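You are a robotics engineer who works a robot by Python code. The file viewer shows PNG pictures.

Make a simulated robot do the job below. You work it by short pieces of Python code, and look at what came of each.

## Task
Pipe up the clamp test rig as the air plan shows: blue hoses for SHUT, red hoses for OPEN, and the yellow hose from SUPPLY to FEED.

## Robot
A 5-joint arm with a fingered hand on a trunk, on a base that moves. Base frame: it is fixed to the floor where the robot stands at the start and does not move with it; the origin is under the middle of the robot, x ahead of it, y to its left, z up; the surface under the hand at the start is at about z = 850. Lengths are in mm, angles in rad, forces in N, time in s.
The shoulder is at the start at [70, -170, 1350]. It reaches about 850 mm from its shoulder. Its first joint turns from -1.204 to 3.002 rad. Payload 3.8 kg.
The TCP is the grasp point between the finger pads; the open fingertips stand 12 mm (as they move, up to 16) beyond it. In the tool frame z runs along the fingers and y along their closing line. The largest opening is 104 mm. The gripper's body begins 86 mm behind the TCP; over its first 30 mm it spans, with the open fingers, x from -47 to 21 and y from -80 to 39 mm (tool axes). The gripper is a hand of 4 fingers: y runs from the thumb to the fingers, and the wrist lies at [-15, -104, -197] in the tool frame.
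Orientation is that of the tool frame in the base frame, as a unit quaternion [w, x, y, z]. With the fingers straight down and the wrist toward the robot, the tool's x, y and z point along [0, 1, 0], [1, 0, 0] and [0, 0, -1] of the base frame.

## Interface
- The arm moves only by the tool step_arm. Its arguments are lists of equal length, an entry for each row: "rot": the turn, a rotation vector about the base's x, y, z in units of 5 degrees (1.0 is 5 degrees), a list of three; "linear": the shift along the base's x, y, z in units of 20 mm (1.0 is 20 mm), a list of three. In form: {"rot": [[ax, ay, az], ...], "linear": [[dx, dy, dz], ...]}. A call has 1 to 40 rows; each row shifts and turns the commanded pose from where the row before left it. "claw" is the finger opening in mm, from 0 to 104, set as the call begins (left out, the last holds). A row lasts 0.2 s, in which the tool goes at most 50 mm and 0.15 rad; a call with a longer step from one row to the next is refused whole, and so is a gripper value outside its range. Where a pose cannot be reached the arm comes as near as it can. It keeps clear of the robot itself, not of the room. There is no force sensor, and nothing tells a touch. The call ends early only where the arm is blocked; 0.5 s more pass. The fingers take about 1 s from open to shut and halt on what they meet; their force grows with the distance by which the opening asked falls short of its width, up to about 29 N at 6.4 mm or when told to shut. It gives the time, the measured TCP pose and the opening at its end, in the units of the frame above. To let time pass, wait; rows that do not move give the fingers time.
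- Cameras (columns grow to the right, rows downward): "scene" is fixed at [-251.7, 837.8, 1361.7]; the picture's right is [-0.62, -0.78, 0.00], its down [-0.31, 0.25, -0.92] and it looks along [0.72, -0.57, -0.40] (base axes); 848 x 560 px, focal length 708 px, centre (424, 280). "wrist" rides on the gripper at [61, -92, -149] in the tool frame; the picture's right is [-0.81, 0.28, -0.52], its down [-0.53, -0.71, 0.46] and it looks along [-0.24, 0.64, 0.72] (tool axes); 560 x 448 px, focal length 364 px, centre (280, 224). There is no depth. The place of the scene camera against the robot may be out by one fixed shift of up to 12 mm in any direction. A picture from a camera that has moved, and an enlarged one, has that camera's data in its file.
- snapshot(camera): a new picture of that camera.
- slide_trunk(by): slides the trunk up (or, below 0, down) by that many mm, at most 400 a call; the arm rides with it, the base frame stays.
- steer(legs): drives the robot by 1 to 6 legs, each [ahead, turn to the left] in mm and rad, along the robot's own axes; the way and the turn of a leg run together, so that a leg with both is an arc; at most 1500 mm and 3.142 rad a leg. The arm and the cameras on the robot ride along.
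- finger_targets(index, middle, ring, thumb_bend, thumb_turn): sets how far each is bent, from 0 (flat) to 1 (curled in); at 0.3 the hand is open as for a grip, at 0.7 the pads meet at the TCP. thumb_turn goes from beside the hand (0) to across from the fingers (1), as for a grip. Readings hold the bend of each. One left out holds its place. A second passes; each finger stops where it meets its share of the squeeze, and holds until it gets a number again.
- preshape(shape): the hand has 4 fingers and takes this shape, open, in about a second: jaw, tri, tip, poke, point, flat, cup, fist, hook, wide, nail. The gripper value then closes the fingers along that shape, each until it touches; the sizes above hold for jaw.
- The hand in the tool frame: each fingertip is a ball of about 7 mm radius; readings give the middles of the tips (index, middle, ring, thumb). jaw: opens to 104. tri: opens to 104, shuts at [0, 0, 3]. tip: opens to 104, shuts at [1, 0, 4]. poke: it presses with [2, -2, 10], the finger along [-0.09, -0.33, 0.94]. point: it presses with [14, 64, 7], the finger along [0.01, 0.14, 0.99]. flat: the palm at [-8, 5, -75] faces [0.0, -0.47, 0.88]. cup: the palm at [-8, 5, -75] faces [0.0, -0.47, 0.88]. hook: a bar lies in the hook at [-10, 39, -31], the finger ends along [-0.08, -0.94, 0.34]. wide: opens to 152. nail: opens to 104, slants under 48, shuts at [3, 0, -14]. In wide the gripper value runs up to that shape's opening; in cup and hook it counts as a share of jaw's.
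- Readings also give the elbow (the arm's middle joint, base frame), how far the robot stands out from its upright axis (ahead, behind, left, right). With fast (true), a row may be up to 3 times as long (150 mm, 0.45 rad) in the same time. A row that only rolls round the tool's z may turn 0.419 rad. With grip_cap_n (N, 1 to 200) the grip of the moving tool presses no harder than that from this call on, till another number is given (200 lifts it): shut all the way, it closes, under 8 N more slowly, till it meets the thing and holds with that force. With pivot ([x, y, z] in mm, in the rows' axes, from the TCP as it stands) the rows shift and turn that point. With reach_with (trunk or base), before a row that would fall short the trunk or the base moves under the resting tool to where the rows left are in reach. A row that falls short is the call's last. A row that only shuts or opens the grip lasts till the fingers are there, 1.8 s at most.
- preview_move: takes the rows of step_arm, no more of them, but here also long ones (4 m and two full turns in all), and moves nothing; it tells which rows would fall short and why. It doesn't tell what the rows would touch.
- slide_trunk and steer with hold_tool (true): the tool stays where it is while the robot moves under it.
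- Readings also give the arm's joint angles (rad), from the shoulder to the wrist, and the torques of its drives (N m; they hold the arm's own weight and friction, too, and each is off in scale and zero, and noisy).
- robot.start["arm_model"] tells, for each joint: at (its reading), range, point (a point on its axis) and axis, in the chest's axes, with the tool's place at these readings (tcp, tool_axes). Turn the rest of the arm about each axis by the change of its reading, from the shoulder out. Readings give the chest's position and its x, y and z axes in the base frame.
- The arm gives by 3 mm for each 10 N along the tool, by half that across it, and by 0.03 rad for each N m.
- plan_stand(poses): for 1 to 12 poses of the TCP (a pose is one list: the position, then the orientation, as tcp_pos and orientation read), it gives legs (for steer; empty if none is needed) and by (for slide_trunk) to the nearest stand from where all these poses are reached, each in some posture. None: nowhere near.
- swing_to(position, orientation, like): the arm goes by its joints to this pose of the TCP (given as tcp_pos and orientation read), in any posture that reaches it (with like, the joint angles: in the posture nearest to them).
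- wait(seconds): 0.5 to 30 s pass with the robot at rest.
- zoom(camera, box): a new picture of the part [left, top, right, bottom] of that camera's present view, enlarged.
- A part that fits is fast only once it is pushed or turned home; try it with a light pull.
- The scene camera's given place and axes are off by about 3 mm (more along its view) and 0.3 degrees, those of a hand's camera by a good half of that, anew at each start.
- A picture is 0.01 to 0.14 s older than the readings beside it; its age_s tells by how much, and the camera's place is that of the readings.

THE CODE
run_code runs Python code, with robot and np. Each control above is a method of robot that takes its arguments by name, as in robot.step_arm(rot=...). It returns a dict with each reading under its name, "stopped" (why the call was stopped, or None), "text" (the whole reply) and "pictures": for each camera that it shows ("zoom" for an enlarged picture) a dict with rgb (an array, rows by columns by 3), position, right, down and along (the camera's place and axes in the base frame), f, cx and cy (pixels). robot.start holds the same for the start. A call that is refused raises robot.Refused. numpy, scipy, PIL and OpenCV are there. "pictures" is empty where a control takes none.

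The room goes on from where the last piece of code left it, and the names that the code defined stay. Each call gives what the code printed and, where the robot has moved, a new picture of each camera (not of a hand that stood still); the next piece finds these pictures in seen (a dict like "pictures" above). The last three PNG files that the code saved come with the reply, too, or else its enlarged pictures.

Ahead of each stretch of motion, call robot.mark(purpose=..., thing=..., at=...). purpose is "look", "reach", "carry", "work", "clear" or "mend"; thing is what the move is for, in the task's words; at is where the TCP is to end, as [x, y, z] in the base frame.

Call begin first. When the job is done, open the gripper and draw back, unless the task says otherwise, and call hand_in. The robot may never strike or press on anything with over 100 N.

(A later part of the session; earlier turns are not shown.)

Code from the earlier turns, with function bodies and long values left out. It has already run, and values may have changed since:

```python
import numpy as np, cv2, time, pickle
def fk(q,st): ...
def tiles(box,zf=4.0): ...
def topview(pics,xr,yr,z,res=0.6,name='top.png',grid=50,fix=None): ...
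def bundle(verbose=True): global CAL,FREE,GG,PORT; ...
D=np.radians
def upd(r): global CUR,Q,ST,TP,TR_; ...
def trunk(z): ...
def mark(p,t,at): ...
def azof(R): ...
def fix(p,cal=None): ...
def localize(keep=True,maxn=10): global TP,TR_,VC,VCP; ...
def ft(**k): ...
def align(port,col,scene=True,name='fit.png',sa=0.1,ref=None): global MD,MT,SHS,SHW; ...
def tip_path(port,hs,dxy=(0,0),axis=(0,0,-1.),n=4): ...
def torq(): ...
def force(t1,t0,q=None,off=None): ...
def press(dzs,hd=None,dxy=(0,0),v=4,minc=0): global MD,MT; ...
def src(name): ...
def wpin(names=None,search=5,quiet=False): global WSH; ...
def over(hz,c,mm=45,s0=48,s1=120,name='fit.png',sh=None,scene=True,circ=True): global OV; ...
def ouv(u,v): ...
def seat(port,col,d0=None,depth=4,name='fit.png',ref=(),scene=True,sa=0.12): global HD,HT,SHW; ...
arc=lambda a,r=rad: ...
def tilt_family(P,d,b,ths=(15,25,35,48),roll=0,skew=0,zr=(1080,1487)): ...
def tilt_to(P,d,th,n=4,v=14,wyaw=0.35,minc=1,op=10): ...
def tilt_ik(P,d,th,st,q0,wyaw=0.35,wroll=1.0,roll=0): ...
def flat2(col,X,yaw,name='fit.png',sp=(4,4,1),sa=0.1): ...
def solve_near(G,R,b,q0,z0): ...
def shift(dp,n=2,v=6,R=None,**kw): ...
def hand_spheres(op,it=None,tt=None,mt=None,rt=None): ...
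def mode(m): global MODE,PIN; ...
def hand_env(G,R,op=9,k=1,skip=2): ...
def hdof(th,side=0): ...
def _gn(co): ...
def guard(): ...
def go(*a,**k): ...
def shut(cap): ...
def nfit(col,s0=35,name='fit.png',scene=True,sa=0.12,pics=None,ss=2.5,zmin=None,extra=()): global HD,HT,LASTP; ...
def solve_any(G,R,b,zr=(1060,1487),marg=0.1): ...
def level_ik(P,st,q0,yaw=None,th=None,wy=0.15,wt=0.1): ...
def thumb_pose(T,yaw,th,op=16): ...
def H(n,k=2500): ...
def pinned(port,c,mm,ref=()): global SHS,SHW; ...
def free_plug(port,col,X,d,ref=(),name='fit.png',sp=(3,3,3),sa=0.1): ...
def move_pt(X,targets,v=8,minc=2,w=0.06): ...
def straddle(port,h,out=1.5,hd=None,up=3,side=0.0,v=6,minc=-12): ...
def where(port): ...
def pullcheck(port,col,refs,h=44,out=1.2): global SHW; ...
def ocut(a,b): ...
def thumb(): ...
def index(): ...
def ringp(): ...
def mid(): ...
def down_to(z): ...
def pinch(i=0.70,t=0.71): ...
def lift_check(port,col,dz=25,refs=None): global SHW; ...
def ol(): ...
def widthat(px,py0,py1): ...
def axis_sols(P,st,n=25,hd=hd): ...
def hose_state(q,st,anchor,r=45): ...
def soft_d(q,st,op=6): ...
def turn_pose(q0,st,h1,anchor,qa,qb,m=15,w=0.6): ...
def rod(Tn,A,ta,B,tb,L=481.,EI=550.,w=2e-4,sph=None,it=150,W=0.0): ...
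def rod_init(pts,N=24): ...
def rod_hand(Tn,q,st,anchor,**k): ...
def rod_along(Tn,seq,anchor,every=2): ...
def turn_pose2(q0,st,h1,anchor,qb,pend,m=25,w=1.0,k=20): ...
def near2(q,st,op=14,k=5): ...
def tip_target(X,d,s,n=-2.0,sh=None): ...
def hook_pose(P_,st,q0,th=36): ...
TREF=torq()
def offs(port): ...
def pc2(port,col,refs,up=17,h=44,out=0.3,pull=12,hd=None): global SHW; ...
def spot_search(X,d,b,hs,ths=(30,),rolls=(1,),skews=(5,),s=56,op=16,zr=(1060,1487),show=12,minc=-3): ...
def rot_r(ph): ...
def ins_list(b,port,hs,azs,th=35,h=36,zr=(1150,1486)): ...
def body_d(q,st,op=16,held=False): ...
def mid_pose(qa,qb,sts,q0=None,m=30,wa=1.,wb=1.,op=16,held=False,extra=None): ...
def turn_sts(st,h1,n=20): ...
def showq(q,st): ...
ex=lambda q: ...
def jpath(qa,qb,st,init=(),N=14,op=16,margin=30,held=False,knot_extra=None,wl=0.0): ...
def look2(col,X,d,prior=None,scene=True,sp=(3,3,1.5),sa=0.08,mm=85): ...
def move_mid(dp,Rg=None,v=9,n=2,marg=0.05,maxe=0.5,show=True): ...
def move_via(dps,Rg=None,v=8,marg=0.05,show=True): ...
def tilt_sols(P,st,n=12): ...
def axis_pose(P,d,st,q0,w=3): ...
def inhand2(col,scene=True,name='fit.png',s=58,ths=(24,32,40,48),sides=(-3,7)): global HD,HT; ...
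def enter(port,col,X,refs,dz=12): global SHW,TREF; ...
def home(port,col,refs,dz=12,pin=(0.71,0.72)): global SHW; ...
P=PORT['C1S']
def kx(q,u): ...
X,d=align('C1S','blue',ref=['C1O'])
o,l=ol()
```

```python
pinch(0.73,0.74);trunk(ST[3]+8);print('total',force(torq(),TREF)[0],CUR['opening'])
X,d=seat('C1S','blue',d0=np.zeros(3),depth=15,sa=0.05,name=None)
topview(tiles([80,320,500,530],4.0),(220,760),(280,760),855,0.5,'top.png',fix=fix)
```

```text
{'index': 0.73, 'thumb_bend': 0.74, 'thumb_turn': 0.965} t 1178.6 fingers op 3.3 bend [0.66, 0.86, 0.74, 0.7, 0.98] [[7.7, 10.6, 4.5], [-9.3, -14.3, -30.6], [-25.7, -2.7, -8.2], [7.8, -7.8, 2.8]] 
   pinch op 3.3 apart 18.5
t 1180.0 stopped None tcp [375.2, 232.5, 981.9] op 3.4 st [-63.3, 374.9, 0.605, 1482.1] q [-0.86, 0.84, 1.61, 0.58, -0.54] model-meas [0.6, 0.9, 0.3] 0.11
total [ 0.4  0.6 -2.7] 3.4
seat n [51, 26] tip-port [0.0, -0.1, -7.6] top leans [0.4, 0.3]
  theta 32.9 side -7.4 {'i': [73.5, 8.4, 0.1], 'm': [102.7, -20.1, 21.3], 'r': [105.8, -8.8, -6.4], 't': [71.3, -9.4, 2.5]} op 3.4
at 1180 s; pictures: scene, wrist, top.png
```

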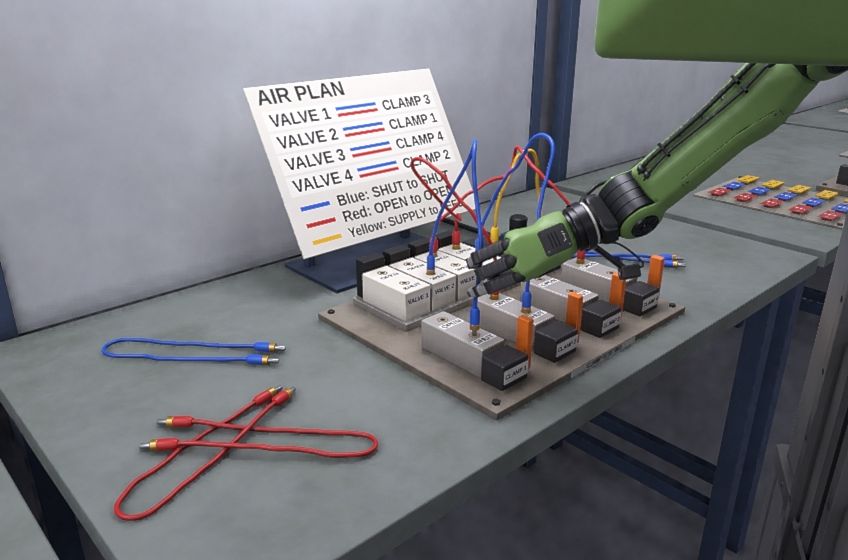

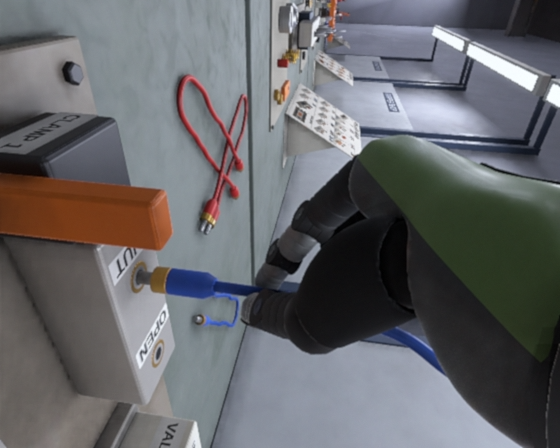

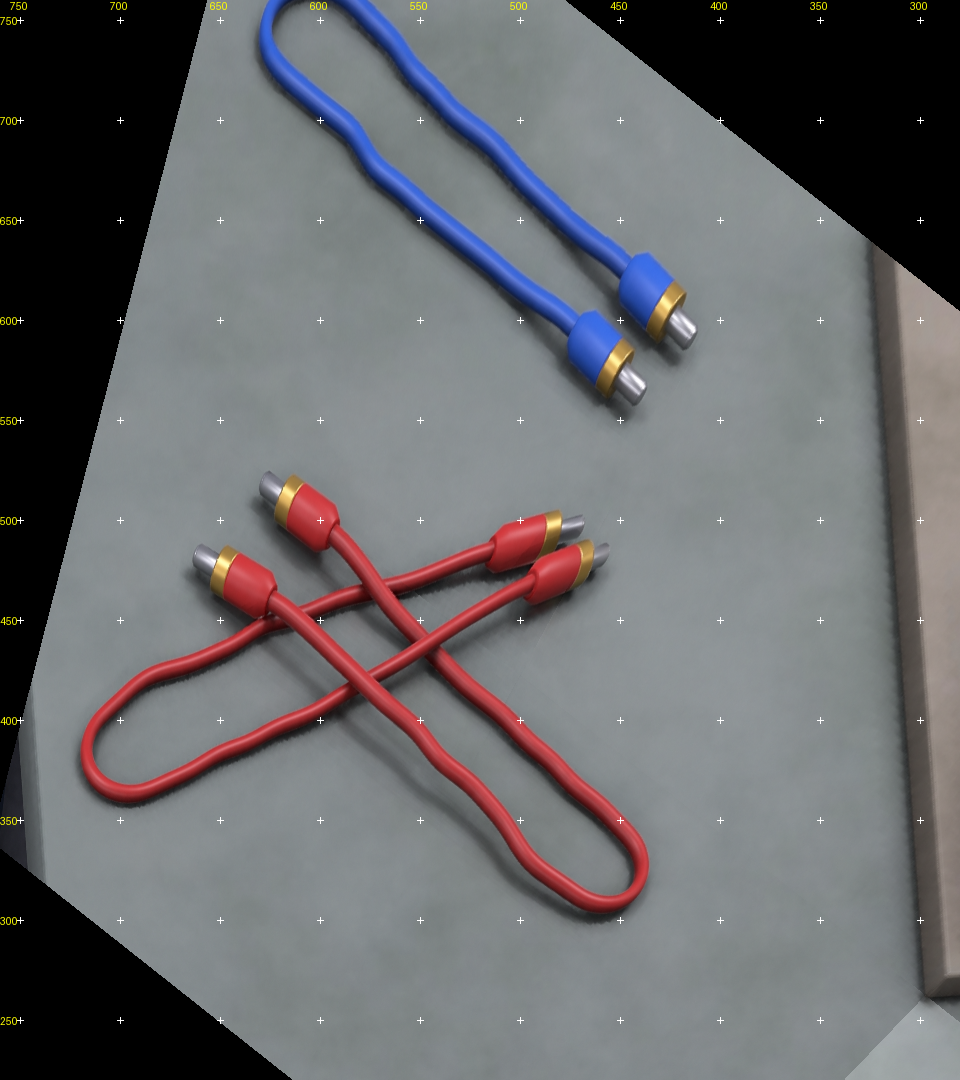

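```python
mark('mend','blue hose plug in CLAMP 1 SHUT',P+[0,0,60])
ft(index=0.645,thumb_bend=0.66,thumb_turn=0.965);trunk(ST[3]-15);SHW=wpin(['C1O']);o_=offs('C1S');print(o_.round(1))
if abs(o_[0]-1.8)>1.3 or abs(o_[1])>3: straddle('C1S',49.5,out=1.8,up=0,hd=TR_.T@np.array([0,0,-1.]));print(offs('C1S').round(1))
pinch(0.705,0.715);t0=torq();trunk(ST[3]+12.5);print(force(torq(),t0)[0])
X,d=inhand2('blue',name=None,scene=False);X,d=align('C1S','blue',ref=['C1O'],name=None);X,d=align('C1S','blue',ref=['C1O'])
```

```text
{'index': 0.645, 'thumb_bend': 0.66, 'thumb_turn': 0.965} t 1181.6 fingers op 13.5 bend [0.64, 0.86, 0.75, 0.66, 0.99] [[5.8, 15.0, 3.6], [-8.9, -14.1, -30.8], [-25.7, -2.7, -8.2], [5.0, -12.7, 3.0]] 
t 1182.3 stopped None tcp [373.9, 232.3, 965.0] op 13.5 st [-62.8, 374.6, 0.605, 1467.7] q [-0.86, 0.84, 1.61, 0.58, -0.55] model-meas [1.6, -0.1, 1.7] 0.14
wpin ['C1O'] [ 0.1 -0.2 -0.1] res 0.0
[-1.2 -0.8 50.3]
t 1183.2 tcp [376.8, 234.5, 966.9] op 13.5 torq [-3.35  7.85  2.94  0.64  0.17] F [-0.6 -2.1  4.6]
[ 2.3  0.1 52.2]
{'index': 0.705, 'thumb_bend': 0.715, 'thumb_turn': 0.965} t 1184.1 fingers op 3.9 bend [0.66, 0.86, 0.75, 0.7, 0.99] [[6.0, 10.0, 5.3], [-8.9, -14.1, -30.8], [-25.7, -2.7, -8.2], [4.0, -9.4, 4.4]] 
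   pinch op 3.9 apart 19.5
t 1185.5 stopped None tcp [376.0, 233.6, 978.7] op 4.3 st [-63.2, 374.0, 0.605, 1480.6] q [-0.85, 0.83, 1.61, 0.56, -0.54] model-meas [1.5, -0.9, -0.1] 0.06
[-0.5 -1.5 -0.5]
t 1185.5 n [79] tip [379.3, 237.7, 911.7] yaw/pitch -160 -88.2 | theta 31.6 side -7.2 op 4.3 s/y/deep {'i': [60.3, 7.7, -5.3], 'm': [88.6, -20.9, -27.4], 'r': [92.5, -9.0, 0.3], 't': [59.0, -11.3, -5.3]}
t 1185.5 n [54, 69] tip [376.9, 234.7, 914.2] yaw/pitch 138 -88.9 | theta 32.8 side -6.2 op 4.3 s/y/deep {'i': [57.7, 11.1, -1.0], 'm': [87.0, -17.0, -22.4], 'r': [90.1, -5.0, 5.3], 't': [56.7, -7.9, -1.0]}
   cam shifts [[0.2, -0.0, 0.8], [0.0, 0.1, -0.0]] tip-port [2.92, -0.39, 5.72] tilt [-0.8, 0.7]
t 1185.5 n [55, 72] tip [377.0, 234.7, 914.2] yaw/pitch 138 -88.9 | theta 32.8 side -6.2 op 4.3 s/y/deep {'i': [57.7, 11.1, -1.0], 'm': [87.0, -17.1, -22.4], 'r': [90.1, -5.1, 5.3], 't': [56.7, -8.0, -1.0]}
   cam shifts [[0.2, -0.0, 0.7], [0.0, 0.1, -0.0]] tip-port [2.95, -0.41, 5.71] tilt [-0.8, 0.7]
at 1186 s; pictures: scene, wrist, fit.png
```

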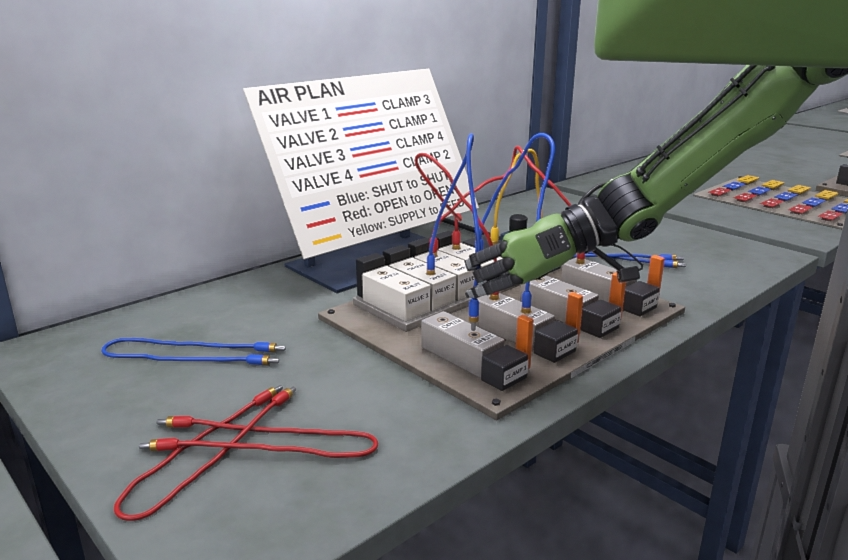

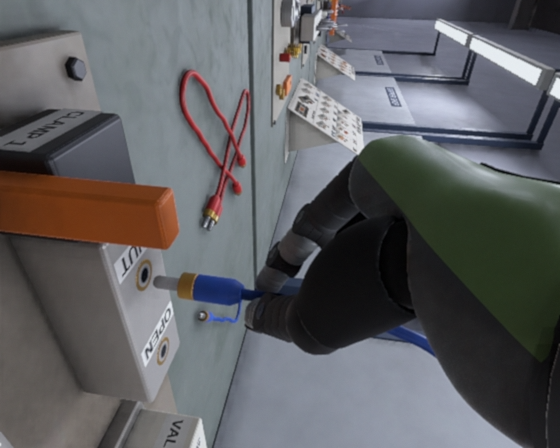

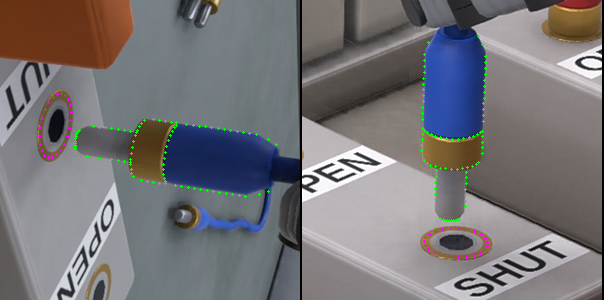

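```python
PP=enter('C1S','blue',X,['C1O'])
o_=offs('C1S');o,l=ol()
if abs(o_[1])>2 or abs(o_[0]-0.5)>1.5: press([-1,-2],dxy=(-l*o_[1]-o*(o_[0]-0.5))[:2],minc=0);where('C1S')
PP=home('C1S','blue',['C1O'],dz=15)
```

```text
t 1186.7 az 20 op 4.3 clear 28
wpin ['C1O'] [0.  0.5 1. ] res 0.02
seat n [44, 59] tip-port [0.0, -0.0, -2.5] top leans [0.5, -0.3]
  theta 32.9 side -7.0 {'i': [59.4, 11.6, -0.0], 'm': [88.3, -16.2, 22.1], 'r': [91.5, -5.2, -6.0], 't': [58.2, -7.4, 0.6]} op 4.3
  out/left/up  mid [0.3, 1.5, 56.3] index [1.4, 11.0, 57.0] thumb [-0.8, -7.9, 55.6] az 20 op 4.3 [('tmcp', 'lever1', 27.9), ('tip_', 'lever1', 29.0)]
t 1187.4 stopped None tcp [373.8, 236.2, 960.3] op 3.6 st [-64.6, 375.9, 0.605, 1468.0] q [-0.83, 0.79, 1.61, 0.55, -0.56] model-meas [-0.2, 1.0, -0.6] 0.12
F [0.3 0.1 6.1] 3.6
wpin ['C1O'] [ 1.2 -1.1  1.1] res 0.02
seat n [39, 44] tip-port [-0.3, 0.1, -8.9] top leans [0.5, 0.9]
  theta 32.4 side -8.3 {'i': [55.4, 9.9, -1.6], 'm': [83.5, -18.6, 20.9], 'r': [87.2, -7.6, -7.2], 't': [54.9, -9.2, -1.5]} op 3.6
  out/left/up  mid [2.2, 1.0, 46.3] index [3.0, 10.5, 46.4] thumb [1.3, -8.5, 46.2] az 20 op 3.6 [('tmcp', 'lever1', 16.9), ('thenar', 'lever1', 23.4)]
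t 1188.3 tcp [373.1, 234.0, 958.8] op 3.6 torq [-5.1   6.74  0.88 -0.16  0.22] F [0.6 1.3 5.7]
  out/left/up  mid [0.7, -0.8, 44.8] index [1.6, 8.7, 44.8] thumb [-0.1, -10.4, 44.7] az 20 op 3.6 [('tmcp', 'lever1', 15.8), ('tip_', 'lever1', 22.3)]
{'index': 0.71, 'thumb_bend': 0.72, 'thumb_turn': 0.965} t 1189.2 fingers op 3.3 bend [0.67, 0.86, 0.75, 0.7, 1.0] [[6.0, 10.0, 5.3], [-8.9, -14.1, -30.8], [-25.7, -2.7, -8.2], [4.0, -8.3, 3.3]] 
   pinch op 3.3 apart 18.5
t 1190.7 stopped None tcp [373.0, 234.1, 942.1] op 6.4 st [-64.5, 375.1, 0.605, 1452.7] q [-0.84, 0.78, 1.6, 0.55, -0.56] model-meas [-0.6, 0.5, 0.9] 0.13
F [ 2.  -0.6  4.8] 6.4
wpin [] [0. 0. 0.] res None
seat n [25, 12] tip-port [1.4, 1.8, -13.7] top leans [-6.3, -4.7]
  theta 40.5 side -4.5 {'i': [38.7, 12.5, -1.2], 'm': [72.1, -15.4, 14.5], 'r': [71.9, -4.3, -13.4], 't': [40.6, -9.3, -1.7]} op 6.4
  out/left/up  mid [-1.7, 1.2, 25.9] index [-0.8, 12.1, 25.5] thumb [-2.5, -9.7, 26.3] az 20 op 6.4 [('tmcp', 'lever1', 1.6), ('thenar', 'lever1', 7.9)]
at 1191 s; pictures: scene, wrist, fit.png
```

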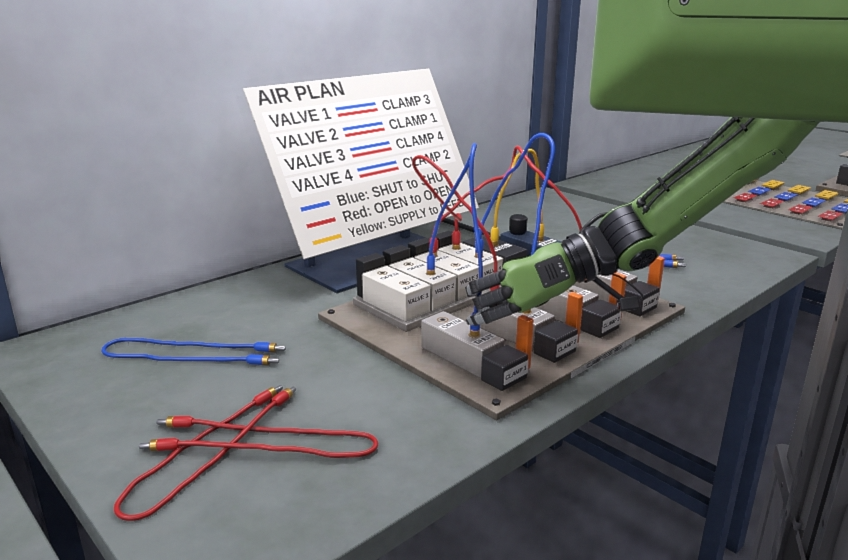

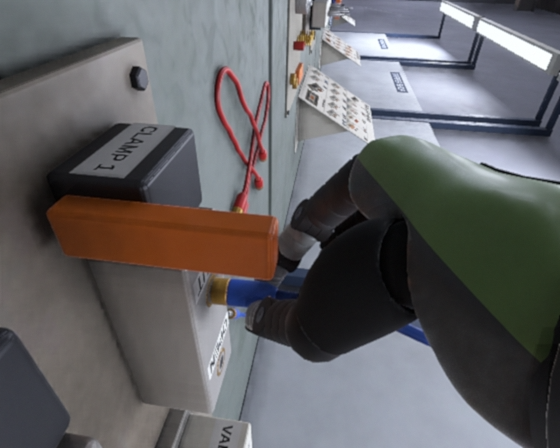

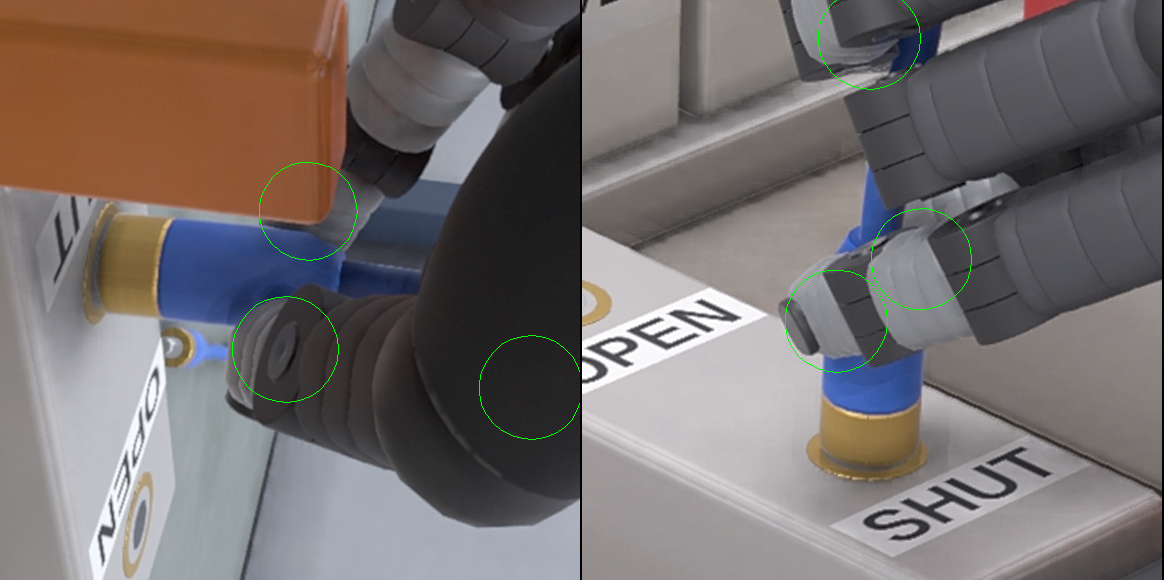

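```python
ft(index=0.635,thumb_bend=0.65,thumb_turn=0.965);trunk(ST[3]+18);SHW=wpin(['C1O']);print(offs('C1S').round(1))
straddle('C1S',42,out=2.5,up=0,hd=TR_.T@np.array([0,0,-1.]));print(offs('C1S').round(1));TREF=torq()
pinch(0.725,0.735);where('C1S')
PP=home('C1S','blue',['C1O'],dz=13,pin=None)
```

```text
{'index': 0.635, 'thumb_bend': 0.65, 'thumb_turn': 0.965} t 1192.0 fingers op 12.6 bend [0.63, 0.86, 0.75, 0.64, 0.99] [[6.4, 13.5, 5.2], [-8.4, -13.8, -30.1], [-25.7, -2.7, -8.2], [4.7, -15.3, 2.3]] 
t 1192.8 stopped None tcp [373.8, 233.2, 959.1] op 15.9 st [-63.4, 373.9, 0.605, 1470.7] q [-0.84, 0.78, 1.6, 0.55, -0.56] model-meas [-0.2, -0.9, 1.0] 0.07
wpin ['C1O'] [ 0.8 -0.6  0.9] res 0.02
[-0.2 -1.3 44. ]
t 1193.6 tcp [376.0, 235.4, 958.3] op 15.9 torq [-3.65  8.01  2.81  0.52  0.2 ] F [-0.5 -1.1  3.2]
[ 2.6  0.1 43.2]
{'index': 0.725, 'thumb_bend': 0.735, 'thumb_turn': 0.965} t 1194.5 fingers op 2.7 bend [0.69, 0.86, 0.75, 0.7, 0.99] [[4.9, 9.3, 3.9], [-9.2, -14.5, -31.4], [-25.7, -2.7, -8.2], [5.1, -8.8, 2.6]] 
   pinch op 2.7 apart 18.1
  out/left/up  mid [2.6, -0.2, 44.7] index [3.9, 8.7, 45.6] thumb [1.2, -9.1, 43.8] az 19 op 2.7 [('tmcp', 'lever1', 15.5), ('thenar', 'lever1', 22.0)]
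t 1195.9 stopped None tcp [374.3, 237.9, 948.1] op 2.0 st [-66.2, 374.3, 0.605, 1458.5] q [-0.83, 0.77, 1.61, 0.54, -0.56] model-meas [-2.1, -0.5, -0.2] 0.17
F [ 1.3  0.2 12.6] 2.0
wpin [] [0. 0. 0.] res None
seat n [15, 25] tip-port [0.7, -0.1, -15.4] top leans [0.8, 0.2]
  theta 32.1 side -7.4 {'i': [49.4, 11.1, 1.2], 'm': [77.8, -14.2, 21.3], 'r': [80.5, -3.1, -6.2], 't': [51.4, -4.6, -2.1]} op 2.0
  out/left/up  mid [2.1, 2.7, 35.0] index [1.1, 10.7, 34.1] thumb [3.1, -5.2, 36.0] az 19 op 2.0 [('tmcp', 'lever1', 4.9), ('thenar', 'lever1', 11.4)]
at 1196 s; pictures: scene, wrist, fit.png
```

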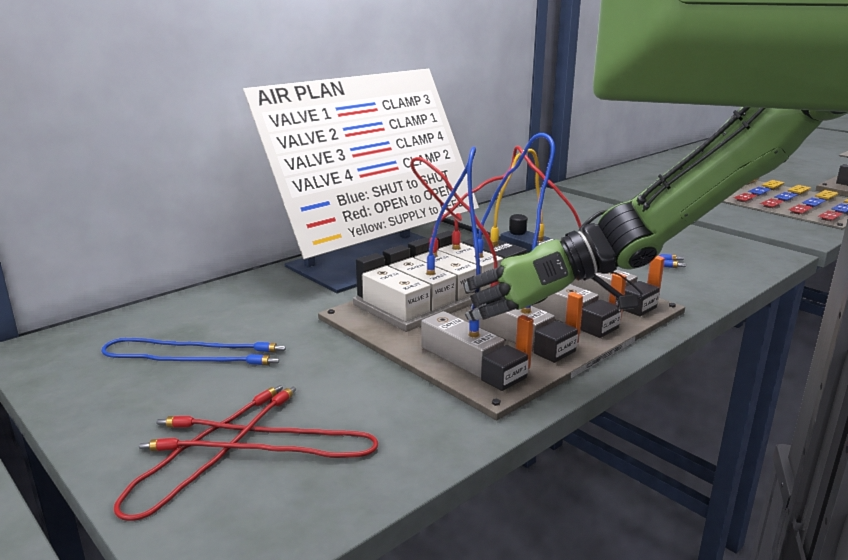

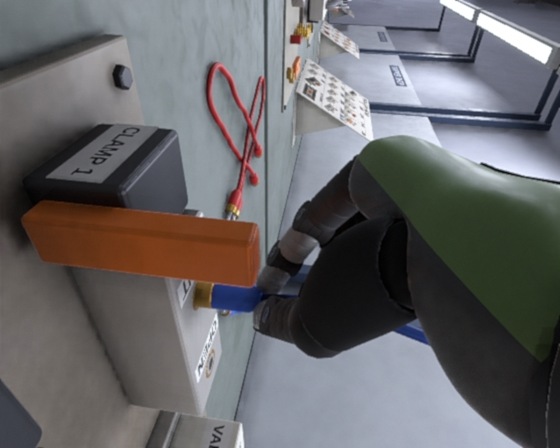

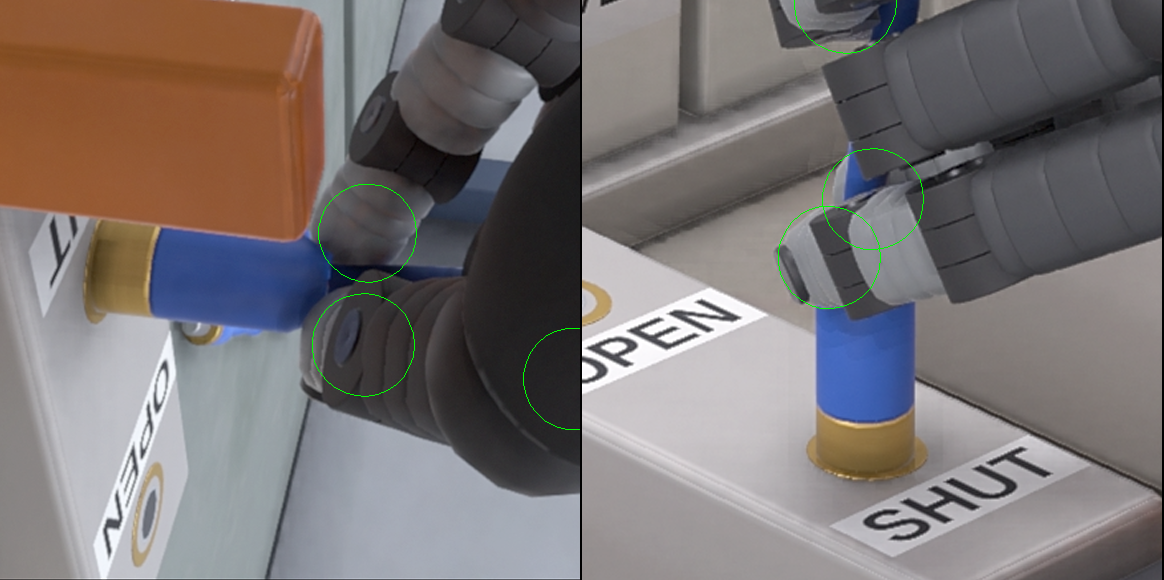

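```python
import time
for n in ['pc2','home','enter','straddle','pinch','press','offs','align','inhand2','tip_path','trunk','ft','seat']:
    try:
        print(src(n)[1]); print('-----')
    except Exception as e: print(n,e)
```

```text
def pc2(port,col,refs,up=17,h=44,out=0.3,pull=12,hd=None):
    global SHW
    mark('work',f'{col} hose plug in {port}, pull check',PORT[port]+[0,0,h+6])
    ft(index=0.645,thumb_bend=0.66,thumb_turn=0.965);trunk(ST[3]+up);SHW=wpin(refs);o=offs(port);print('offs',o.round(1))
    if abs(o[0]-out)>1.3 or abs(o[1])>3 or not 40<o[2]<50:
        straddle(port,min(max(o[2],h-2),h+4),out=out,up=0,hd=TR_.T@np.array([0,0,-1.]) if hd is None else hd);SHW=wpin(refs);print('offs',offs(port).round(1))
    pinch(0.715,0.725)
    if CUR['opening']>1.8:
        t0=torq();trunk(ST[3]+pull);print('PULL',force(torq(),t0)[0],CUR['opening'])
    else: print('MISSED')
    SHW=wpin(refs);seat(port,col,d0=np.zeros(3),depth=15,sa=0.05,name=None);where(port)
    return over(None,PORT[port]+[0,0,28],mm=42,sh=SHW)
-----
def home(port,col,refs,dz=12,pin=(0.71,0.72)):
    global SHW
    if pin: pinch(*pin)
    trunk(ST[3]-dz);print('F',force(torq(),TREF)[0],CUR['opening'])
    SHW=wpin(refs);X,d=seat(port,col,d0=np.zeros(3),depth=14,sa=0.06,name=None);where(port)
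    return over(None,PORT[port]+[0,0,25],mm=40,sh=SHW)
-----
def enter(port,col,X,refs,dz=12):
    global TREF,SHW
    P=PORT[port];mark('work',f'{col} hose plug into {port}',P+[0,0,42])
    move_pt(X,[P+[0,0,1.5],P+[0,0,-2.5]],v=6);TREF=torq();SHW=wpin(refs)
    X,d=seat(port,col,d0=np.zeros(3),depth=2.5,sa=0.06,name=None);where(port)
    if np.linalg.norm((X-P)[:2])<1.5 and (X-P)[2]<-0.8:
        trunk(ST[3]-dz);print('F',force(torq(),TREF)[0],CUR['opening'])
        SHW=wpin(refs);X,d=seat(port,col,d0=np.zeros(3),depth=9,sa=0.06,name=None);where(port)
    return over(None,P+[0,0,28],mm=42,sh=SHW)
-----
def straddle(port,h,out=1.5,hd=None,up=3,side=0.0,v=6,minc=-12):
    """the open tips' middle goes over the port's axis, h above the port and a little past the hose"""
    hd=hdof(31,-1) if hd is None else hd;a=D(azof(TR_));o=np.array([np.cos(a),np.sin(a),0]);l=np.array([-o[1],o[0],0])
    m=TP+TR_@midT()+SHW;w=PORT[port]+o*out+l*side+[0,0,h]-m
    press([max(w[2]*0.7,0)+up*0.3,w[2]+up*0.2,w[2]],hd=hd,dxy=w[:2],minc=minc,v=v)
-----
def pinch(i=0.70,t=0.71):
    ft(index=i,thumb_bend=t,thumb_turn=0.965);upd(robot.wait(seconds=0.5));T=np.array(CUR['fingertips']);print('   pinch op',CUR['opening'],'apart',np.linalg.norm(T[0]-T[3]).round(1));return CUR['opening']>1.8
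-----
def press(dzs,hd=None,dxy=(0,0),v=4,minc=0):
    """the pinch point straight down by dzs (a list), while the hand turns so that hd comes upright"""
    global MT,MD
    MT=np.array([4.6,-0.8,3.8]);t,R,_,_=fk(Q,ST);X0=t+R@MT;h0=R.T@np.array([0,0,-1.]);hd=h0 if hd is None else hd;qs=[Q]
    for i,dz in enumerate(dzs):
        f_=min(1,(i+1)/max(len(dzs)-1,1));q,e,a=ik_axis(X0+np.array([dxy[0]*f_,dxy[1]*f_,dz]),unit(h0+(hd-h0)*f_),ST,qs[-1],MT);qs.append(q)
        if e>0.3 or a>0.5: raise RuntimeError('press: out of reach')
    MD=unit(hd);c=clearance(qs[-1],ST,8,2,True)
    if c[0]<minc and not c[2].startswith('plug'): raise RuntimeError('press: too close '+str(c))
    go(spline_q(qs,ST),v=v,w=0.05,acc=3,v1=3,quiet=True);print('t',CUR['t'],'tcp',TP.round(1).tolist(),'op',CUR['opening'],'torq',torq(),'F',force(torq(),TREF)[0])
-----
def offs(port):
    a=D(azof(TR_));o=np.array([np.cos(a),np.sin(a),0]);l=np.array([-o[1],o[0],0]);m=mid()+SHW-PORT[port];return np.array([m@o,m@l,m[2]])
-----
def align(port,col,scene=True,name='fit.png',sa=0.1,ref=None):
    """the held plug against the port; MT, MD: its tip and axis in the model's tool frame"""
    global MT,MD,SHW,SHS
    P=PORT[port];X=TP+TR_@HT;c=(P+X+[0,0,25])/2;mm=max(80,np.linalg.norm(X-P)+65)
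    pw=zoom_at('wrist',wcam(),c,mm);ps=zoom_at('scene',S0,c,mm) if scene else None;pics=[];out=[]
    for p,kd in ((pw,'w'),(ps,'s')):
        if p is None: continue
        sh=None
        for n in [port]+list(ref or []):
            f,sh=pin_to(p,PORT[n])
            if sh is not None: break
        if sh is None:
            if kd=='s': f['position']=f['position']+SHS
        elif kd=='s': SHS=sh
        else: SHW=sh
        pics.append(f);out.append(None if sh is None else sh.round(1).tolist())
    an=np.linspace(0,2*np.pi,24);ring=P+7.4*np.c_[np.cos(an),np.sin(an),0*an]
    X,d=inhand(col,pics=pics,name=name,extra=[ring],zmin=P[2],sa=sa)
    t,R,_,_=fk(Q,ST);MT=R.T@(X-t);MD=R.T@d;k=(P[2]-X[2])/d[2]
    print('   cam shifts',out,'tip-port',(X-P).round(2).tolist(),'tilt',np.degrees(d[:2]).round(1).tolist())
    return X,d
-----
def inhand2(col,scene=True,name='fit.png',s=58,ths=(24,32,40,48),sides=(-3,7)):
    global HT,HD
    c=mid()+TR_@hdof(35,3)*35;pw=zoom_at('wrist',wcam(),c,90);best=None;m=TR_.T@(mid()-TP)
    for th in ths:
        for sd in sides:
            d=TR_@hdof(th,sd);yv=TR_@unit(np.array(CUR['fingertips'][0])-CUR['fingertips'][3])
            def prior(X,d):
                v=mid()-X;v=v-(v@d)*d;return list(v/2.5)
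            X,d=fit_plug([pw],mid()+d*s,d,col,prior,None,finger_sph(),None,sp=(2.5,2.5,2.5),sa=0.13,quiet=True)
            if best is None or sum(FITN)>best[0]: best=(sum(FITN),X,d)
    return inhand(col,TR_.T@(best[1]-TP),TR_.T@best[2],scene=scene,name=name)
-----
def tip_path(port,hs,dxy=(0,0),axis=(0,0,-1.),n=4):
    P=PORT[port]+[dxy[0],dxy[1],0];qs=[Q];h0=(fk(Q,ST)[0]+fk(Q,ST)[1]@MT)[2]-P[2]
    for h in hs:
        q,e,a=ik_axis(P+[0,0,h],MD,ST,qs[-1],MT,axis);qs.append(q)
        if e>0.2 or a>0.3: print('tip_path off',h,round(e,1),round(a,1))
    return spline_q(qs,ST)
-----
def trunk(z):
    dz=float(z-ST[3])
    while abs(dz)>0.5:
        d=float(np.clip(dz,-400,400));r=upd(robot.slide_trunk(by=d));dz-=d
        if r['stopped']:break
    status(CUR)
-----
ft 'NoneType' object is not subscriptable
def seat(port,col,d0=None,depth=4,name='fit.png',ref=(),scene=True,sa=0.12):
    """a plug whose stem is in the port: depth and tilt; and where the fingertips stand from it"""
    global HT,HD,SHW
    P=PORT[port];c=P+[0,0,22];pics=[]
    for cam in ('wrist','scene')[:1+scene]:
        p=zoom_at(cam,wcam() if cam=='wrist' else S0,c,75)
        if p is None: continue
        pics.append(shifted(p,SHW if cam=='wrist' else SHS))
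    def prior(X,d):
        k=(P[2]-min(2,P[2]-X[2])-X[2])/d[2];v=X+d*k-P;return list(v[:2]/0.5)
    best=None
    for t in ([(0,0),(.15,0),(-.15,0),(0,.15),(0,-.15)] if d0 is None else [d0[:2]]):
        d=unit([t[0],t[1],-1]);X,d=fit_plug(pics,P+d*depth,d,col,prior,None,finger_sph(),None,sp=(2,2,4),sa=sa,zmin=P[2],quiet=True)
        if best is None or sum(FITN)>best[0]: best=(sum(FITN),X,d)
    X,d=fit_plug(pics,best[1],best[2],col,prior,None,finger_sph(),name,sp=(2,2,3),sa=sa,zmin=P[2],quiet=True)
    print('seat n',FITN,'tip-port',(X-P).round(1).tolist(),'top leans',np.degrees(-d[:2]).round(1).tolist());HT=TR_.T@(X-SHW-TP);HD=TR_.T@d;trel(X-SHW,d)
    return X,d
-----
at 1196 s; pictures: none, as the robot has not moved
```

```python
def pc3(port,col,refs,up=17,h=46,out=0.8,pull=14,hd=None,pin=(0.73,0.74),first=True):
    global SHW
    mark('work',f'{col} hose plug in {port}, pull check',PORT[port]+[0,0,h+6])
    if first:
        ft(index=0.645,thumb_bend=0.66,thumb_turn=0.965);trunk(ST[3]+up)
    SHW=wpin(refs);o=offs(port);print('offs',o.round(1))
    if abs(o[0]-out)>1.5 or abs(o[1])>3 or not 40<o[2]<52:
        straddle(port,min(max(o[2],h-2),h+4),out=out,up=0,hd=TR_.T@np.array([0,0,-1.]) if hd is None else hd);SHW=wpin(refs);print('offs',offs(port).round(1))
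    pinch(*pin)
    if CUR['opening']>1.3:
        t0=torq();trunk(ST[3]+pull);print('PULL',force(torq(),t0)[0],CUR['opening'])
    else: print('MISSED')
    SHW=wpin(refs);seat(port,col,d0=np.zeros(3),depth=15,sa=0.05,name=None);where(port)
    return over(None,PORT[port]+[0,0,28],mm=42,sh=SHW)
print(offs('C1S'))
r=pc3('C1S','blue',['C1O'],up=14)
```

```text
[ 2.08  2.73 35.04]
{'index': 0.645, 'thumb_bend': 0.66, 'thumb_turn': 0.965} t 1197.0 fingers op 16.2 bend [0.63, 0.86, 0.75, 0.66, 0.99] [[6.6, 16.1, 4.2], [-8.9, -13.5, -31.2], [-25.7, -2.7, -8.2], [5.1, -15.0, 4.1]] 
t 1197.8 stopped None tcp [374.8, 234.2, 959.0] op 14.1 st [-64.0, 375.6, 0.605, 1472.1] q [-0.83, 0.77, 1.6, 0.53, -0.56] model-meas [0.0, 1.1, -0.2] 0.17
wpin [] [0. 0. 0.] res None
offs [ 0.2  0.6 44.5]
{'index': 0.73, 'thumb_bend': 0.74, 'thumb_turn': 0.965} t 1198.7 fingers op 3.2 bend [0.69, 0.86, 0.75, 0.69, 0.99] [[6.6, 9.8, 2.7], [-9.4, -14.1, -31.5], [-25.7, -2.7, -8.2], [4.7, -8.4, 2.8]] 
   pinch op 3.2 apart 18.3
t 1200.1 stopped None tcp [374.6, 235.9, 972.4] op 3.2 st [-63.6, 374.9, 0.605, 1485.6] q [-0.83, 0.77, 1.61, 0.53, -0.56] model-meas [0.1, -0.0, 0.9] 0.14
PULL [1.  0.6 2.3] 3.2
wpin ['C1O'] [0.3 0.1 1. ] res 0.01
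seat n [13, 12] tip-port [-0.5, -0.5, -10.2] top leans [-0.2, 1.4]
  theta 33.2 side -8.7 {'i': [69.7, 10.0, -0.1], 'm': [97.8, -18.5, 19.7], 'r': [100.4, -7.4, -8.7], 't': [67.9, -8.0, -1.2]} op 3.2
  out/left/up  mid [0.5, 2.3, 58.5] index [0.7, 11.3, 59.2] thumb [0.3, -6.7, 57.8] az 19 op 3.2 [('tmcp', 'lever1', 30.3), ('tip_', 'lever1', 30.5)]
at 1200 s; pictures: scene, wrist, fit.png
```

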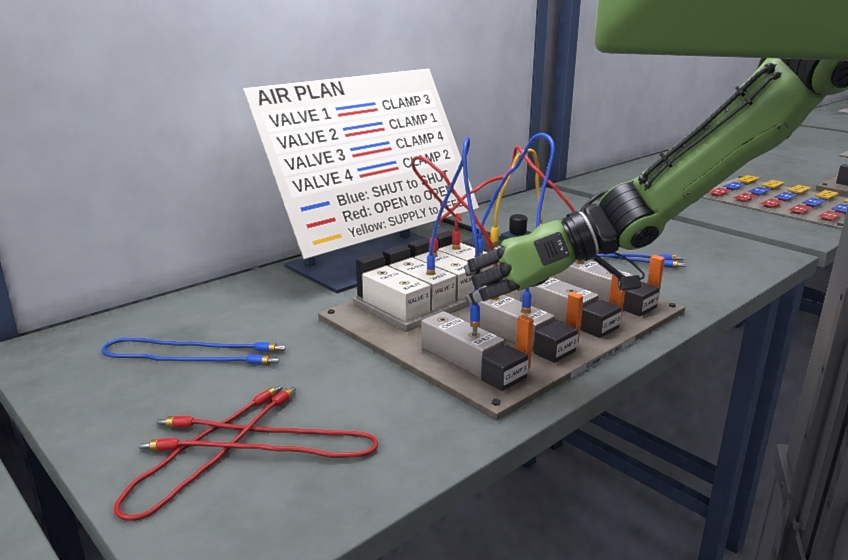

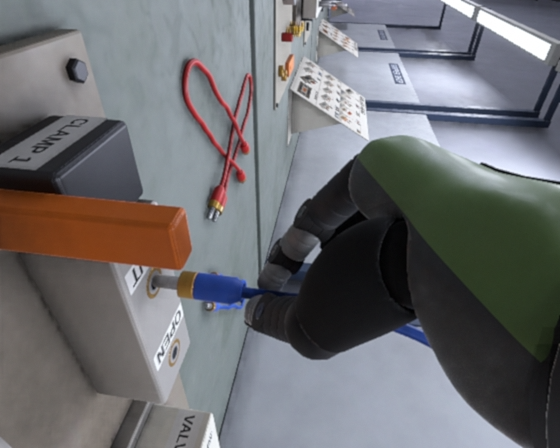

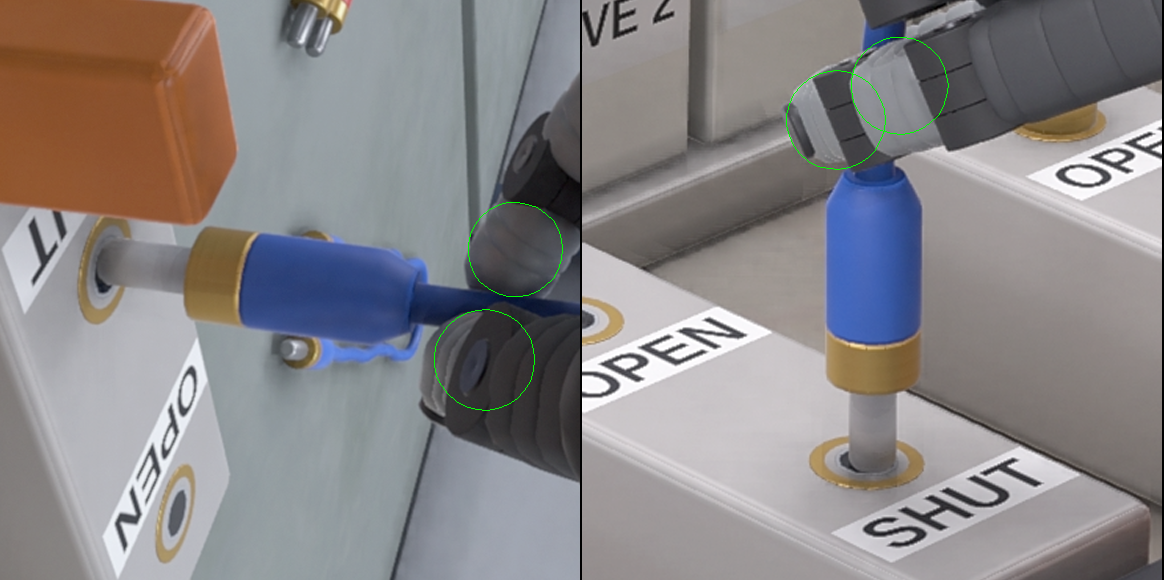

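```python
mark('mend','blue hose plug, lift clear of CLAMP 1 SHUT',PORT['C1S']+[0,0,72])
X,d=seat('C1S','blue',d0=np.zeros(3),depth=1.5,sa=0.06,name=None)
t,R,_,_=fk(Q,ST);MT=R.T@(X-t);MD=R.T@d
print(src('move_pt')[1])
move_pt(X,[X+[0,0,6],X+[0,0,15]],v=8)
X,d=inhand2('blue',scene=True)
X,d=align('C1S','blue',ref=['C1O'])
```

```text
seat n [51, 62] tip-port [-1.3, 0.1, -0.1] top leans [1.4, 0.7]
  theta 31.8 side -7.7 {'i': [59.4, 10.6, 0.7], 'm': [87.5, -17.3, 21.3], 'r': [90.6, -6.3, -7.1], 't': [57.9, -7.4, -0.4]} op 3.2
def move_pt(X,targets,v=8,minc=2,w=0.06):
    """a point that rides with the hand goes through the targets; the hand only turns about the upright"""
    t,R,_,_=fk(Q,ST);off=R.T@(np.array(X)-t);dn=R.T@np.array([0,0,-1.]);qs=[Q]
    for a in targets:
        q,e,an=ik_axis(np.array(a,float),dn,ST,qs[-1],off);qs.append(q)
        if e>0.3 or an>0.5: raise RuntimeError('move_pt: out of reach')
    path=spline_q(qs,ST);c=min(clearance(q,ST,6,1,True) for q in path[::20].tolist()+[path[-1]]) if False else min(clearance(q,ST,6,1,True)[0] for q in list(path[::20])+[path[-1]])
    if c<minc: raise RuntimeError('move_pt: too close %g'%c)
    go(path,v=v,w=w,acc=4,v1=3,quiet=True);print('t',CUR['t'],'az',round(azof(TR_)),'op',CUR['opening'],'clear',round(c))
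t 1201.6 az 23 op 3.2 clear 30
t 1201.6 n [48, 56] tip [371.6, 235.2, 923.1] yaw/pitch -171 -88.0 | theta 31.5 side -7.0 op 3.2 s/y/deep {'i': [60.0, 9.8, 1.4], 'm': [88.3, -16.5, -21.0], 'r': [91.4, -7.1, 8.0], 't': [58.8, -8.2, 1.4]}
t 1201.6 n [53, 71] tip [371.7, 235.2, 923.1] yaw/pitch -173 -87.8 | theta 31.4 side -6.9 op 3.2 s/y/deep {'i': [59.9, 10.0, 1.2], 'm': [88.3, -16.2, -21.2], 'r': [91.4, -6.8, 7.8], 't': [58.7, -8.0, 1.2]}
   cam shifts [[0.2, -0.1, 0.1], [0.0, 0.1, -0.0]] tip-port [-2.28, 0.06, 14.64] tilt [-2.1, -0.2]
at 1202 s; pictures: scene, wrist, fit.png
```

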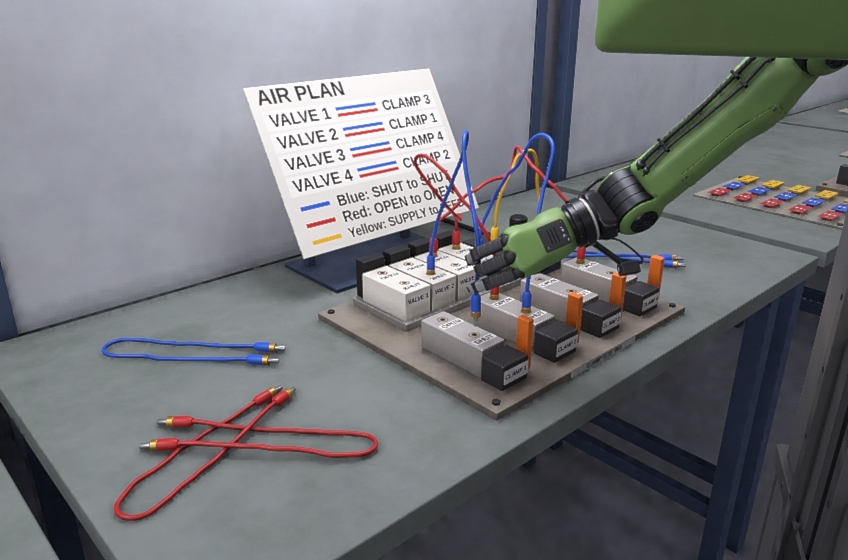

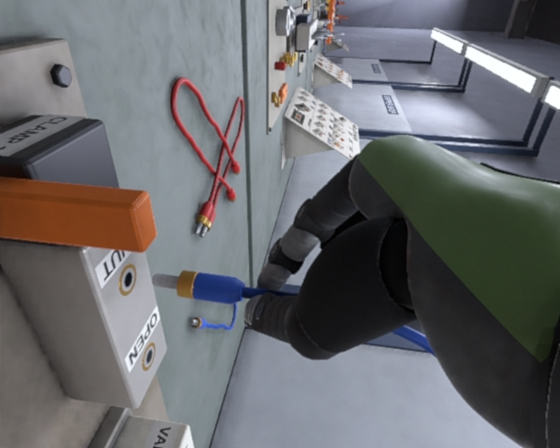

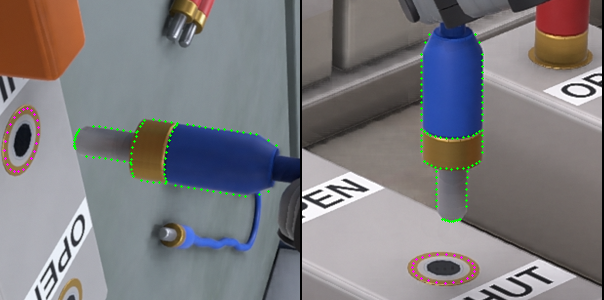

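```python
mark('mend','blue hose plug into CLAMP 1 SHUT again',PORT['C1S']+[0,0,42])
go(tip_path('C1S',[9,5.0]),v=7,w=0.05,acc=4,v1=3,quiet=True)
X,d=align('C1S','blue',ref=['C1O'])
if np.linalg.norm((X-PORT['C1S'])[:2])<2.0:
    r=enter('C1S','blue',X,['C1O'],dz=13)
print(offs('C1S'))
```

```text
t 1202.6 n [59, 74] tip [374.8, 235.4, 913.9] yaw/pitch -46 -89.3 | theta 31.5 side -7.6 op 3.2 s/y/deep {'i': [58.8, 9.4, 0.6], 'm': [86.8, -17.2, -21.8], 'r': [90.0, -7.9, 7.2], 't': [57.3, -8.7, 0.6]}
   cam shifts [[-0.5, 0.5, 1.9], [0.0, 0.1, -0.0]] tip-port [0.78, 0.36, 5.35] tilt [0.5, -0.5]
t 1203.6 az 18 op 3.2 clear 25
wpin ['C1O'] [0.1 0.2 0.6] res 0.01
seat n [40, 61] tip-port [-0.1, 0.1, -2.5] top leans [-1.1, 0.1]
  theta 32.3 side -7.2 {'i': [59.1, 8.7, -0.3], 'm': [87.6, -19.0, 20.1], 'r': [90.4, -7.9, -8.3], 't': [57.2, -9.3, -1.4]} op 3.2
  out/left/up  mid [-0.3, 0.1, 55.6] index [-0.2, 9.2, 56.5] thumb [-0.4, -8.9, 54.7] az 18 op 3.2 [('tmcp', 'lever1', 25.9), ('tip_', 'lever1', 28.0)]
t 1204.3 stopped None tcp [372.8, 236.5, 959.7] op 3.2 st [-64.4, 374.8, 0.605, 1474.8] q [-0.81, 0.74, 1.58, 0.56, -0.61] model-meas [1.2, 0.1, 0.5] 0.12
F [-0.2 -1.5 11.2] 3.2
wpin ['C1O'] [ 1.  -0.7  1.7] res 0.02
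seat n [27, 44] tip-port [-0.2, 0.2, -9.7] top leans [-1.2, 1.9]
  theta 31.4 side -9.2 {'i': [59.1, 9.2, -0.5], 'm': [84.5, -19.6, 21.2], 'r': [88.0, -8.6, -7.2], 't': [54.7, -8.9, -0.7]} op 3.2
  out/left/up  mid [-0.0, 2.5, 47.2] index [0.5, 11.6, 49.0] thumb [-0.6, -6.7, 45.3] az 18 op 3.2 [('tmcp', 'lever1', 15.4), ('thenar', 'lever1', 21.5)]
[-0.03  2.45 47.16]
at 1204 s; pictures: scene, wrist, fit.png
```

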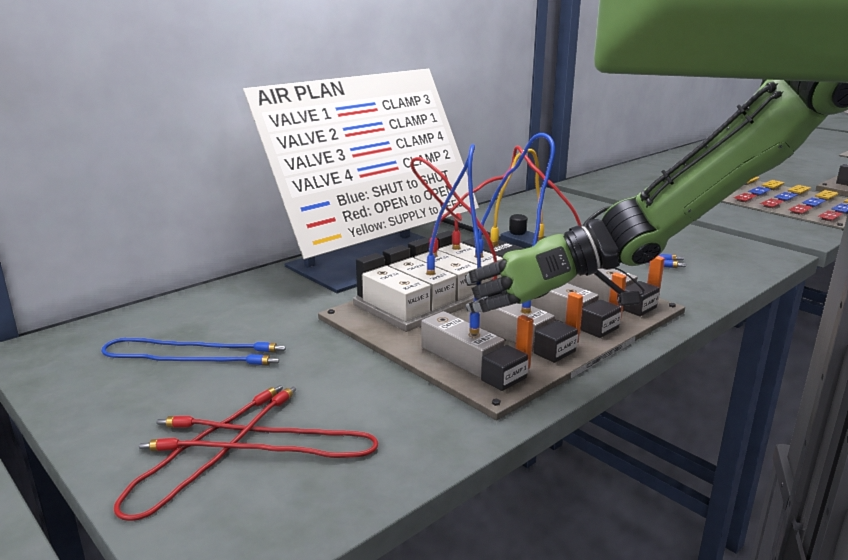

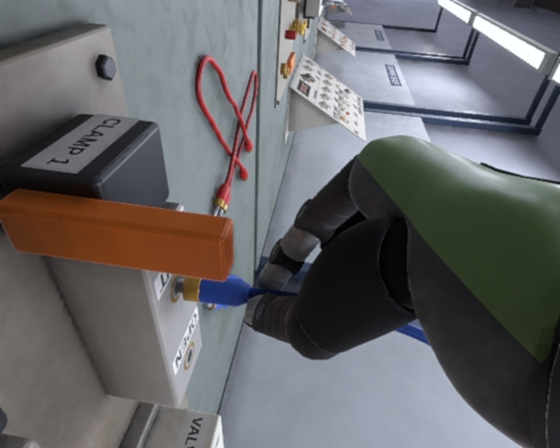

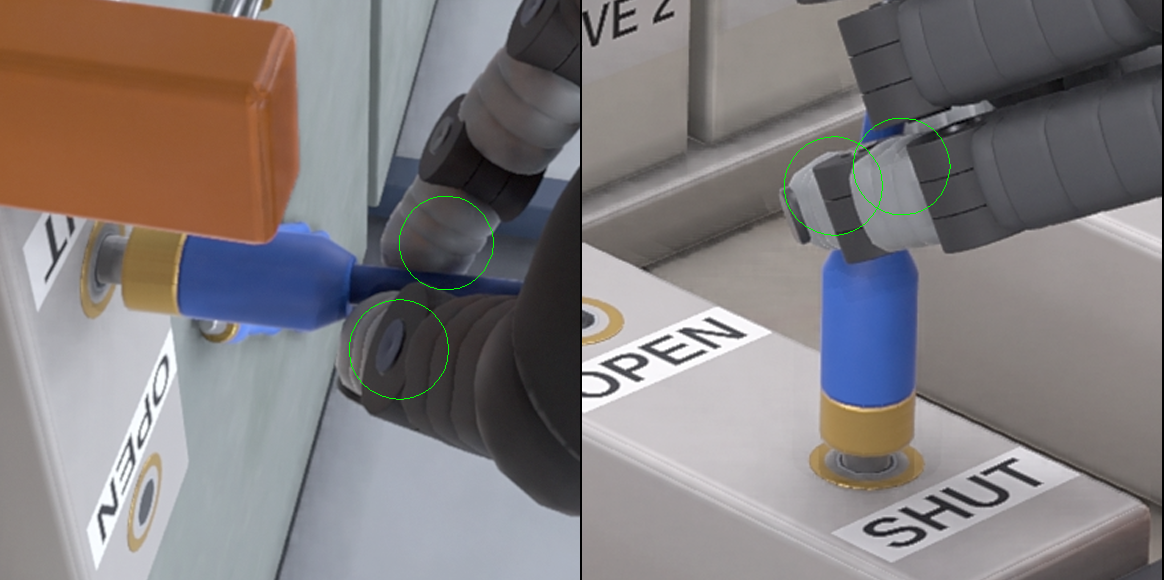

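```python
def lat(port):
    a=D(azof(TR_));o=np.array([np.cos(a),np.sin(a),0]);l=np.array([-o[1],o[0],0]);f=offs(port);return -(o*f[0]+l*f[1])[:2]
def dep(port,col,refs,depth=14):
    global SHW
    SHW=wpin(refs);X,d=seat(port,col,d0=np.zeros(3),depth=depth,sa=0.06,name=None);return PORT[port][2]-X[2]
press([-1,-2],dxy=lat('C1S')*0.8)
for k in range(3):
    trunk(ST[3]-4);F=force(torq(),TREF)[0];dd=dep('C1S','blue',['C1O'],12+k*1.5);print('>>> F',F,'depth',round(dd,1),'offs',offs('C1S').round(1));where('C1S')
    if dd>14.5 or offs('C1S')[2]<37: break
r=over(None,PORT['C1S']+[0,0,25],mm=40,sh=SHW)
```

```text
t 1205.2 tcp [374.1, 235.8, 958.0] op 2.8 torq [-6.08  5.97 -0.05 -0.91  0.35] F [-0.1 -1.4 13.3]
t 1205.8 stopped None tcp [374.4, 235.0, 953.6] op 2.8 st [-64.8, 376.4, 0.605, 1470.0] q [-0.81, 0.74, 1.57, 0.57, -0.61] model-meas [-0.6, 1.8, 0.5] 0.16
wpin [] [0. 0. 0.] res None
seat n [16, 38] tip-port [0.5, -0.6, -15.4] top leans [0.2, -0.1]
  theta 30.8 side -7.1 {'i': [56.6, 11.5, 0.5], 'm': [82.8, -16.3, 22.4], 'r': [86.3, -5.3, -5.9], 't': [52.9, -6.8, 0.2]} op 2.8
>>> F [-0.7 -1.5 12.3] depth 15.4 offs [ 0.3  1.5 39.4]
  out/left/up  mid [0.3, 1.5, 39.4] index [0.9, 10.7, 41.3] thumb [-0.2, -7.6, 37.5] az 18 op 2.8 [('tmcp', 'lever1', 9.6), ('thenar', 'lever1', 15.5)]
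at 1206 s; pictures: scene, wrist, fit.png
```

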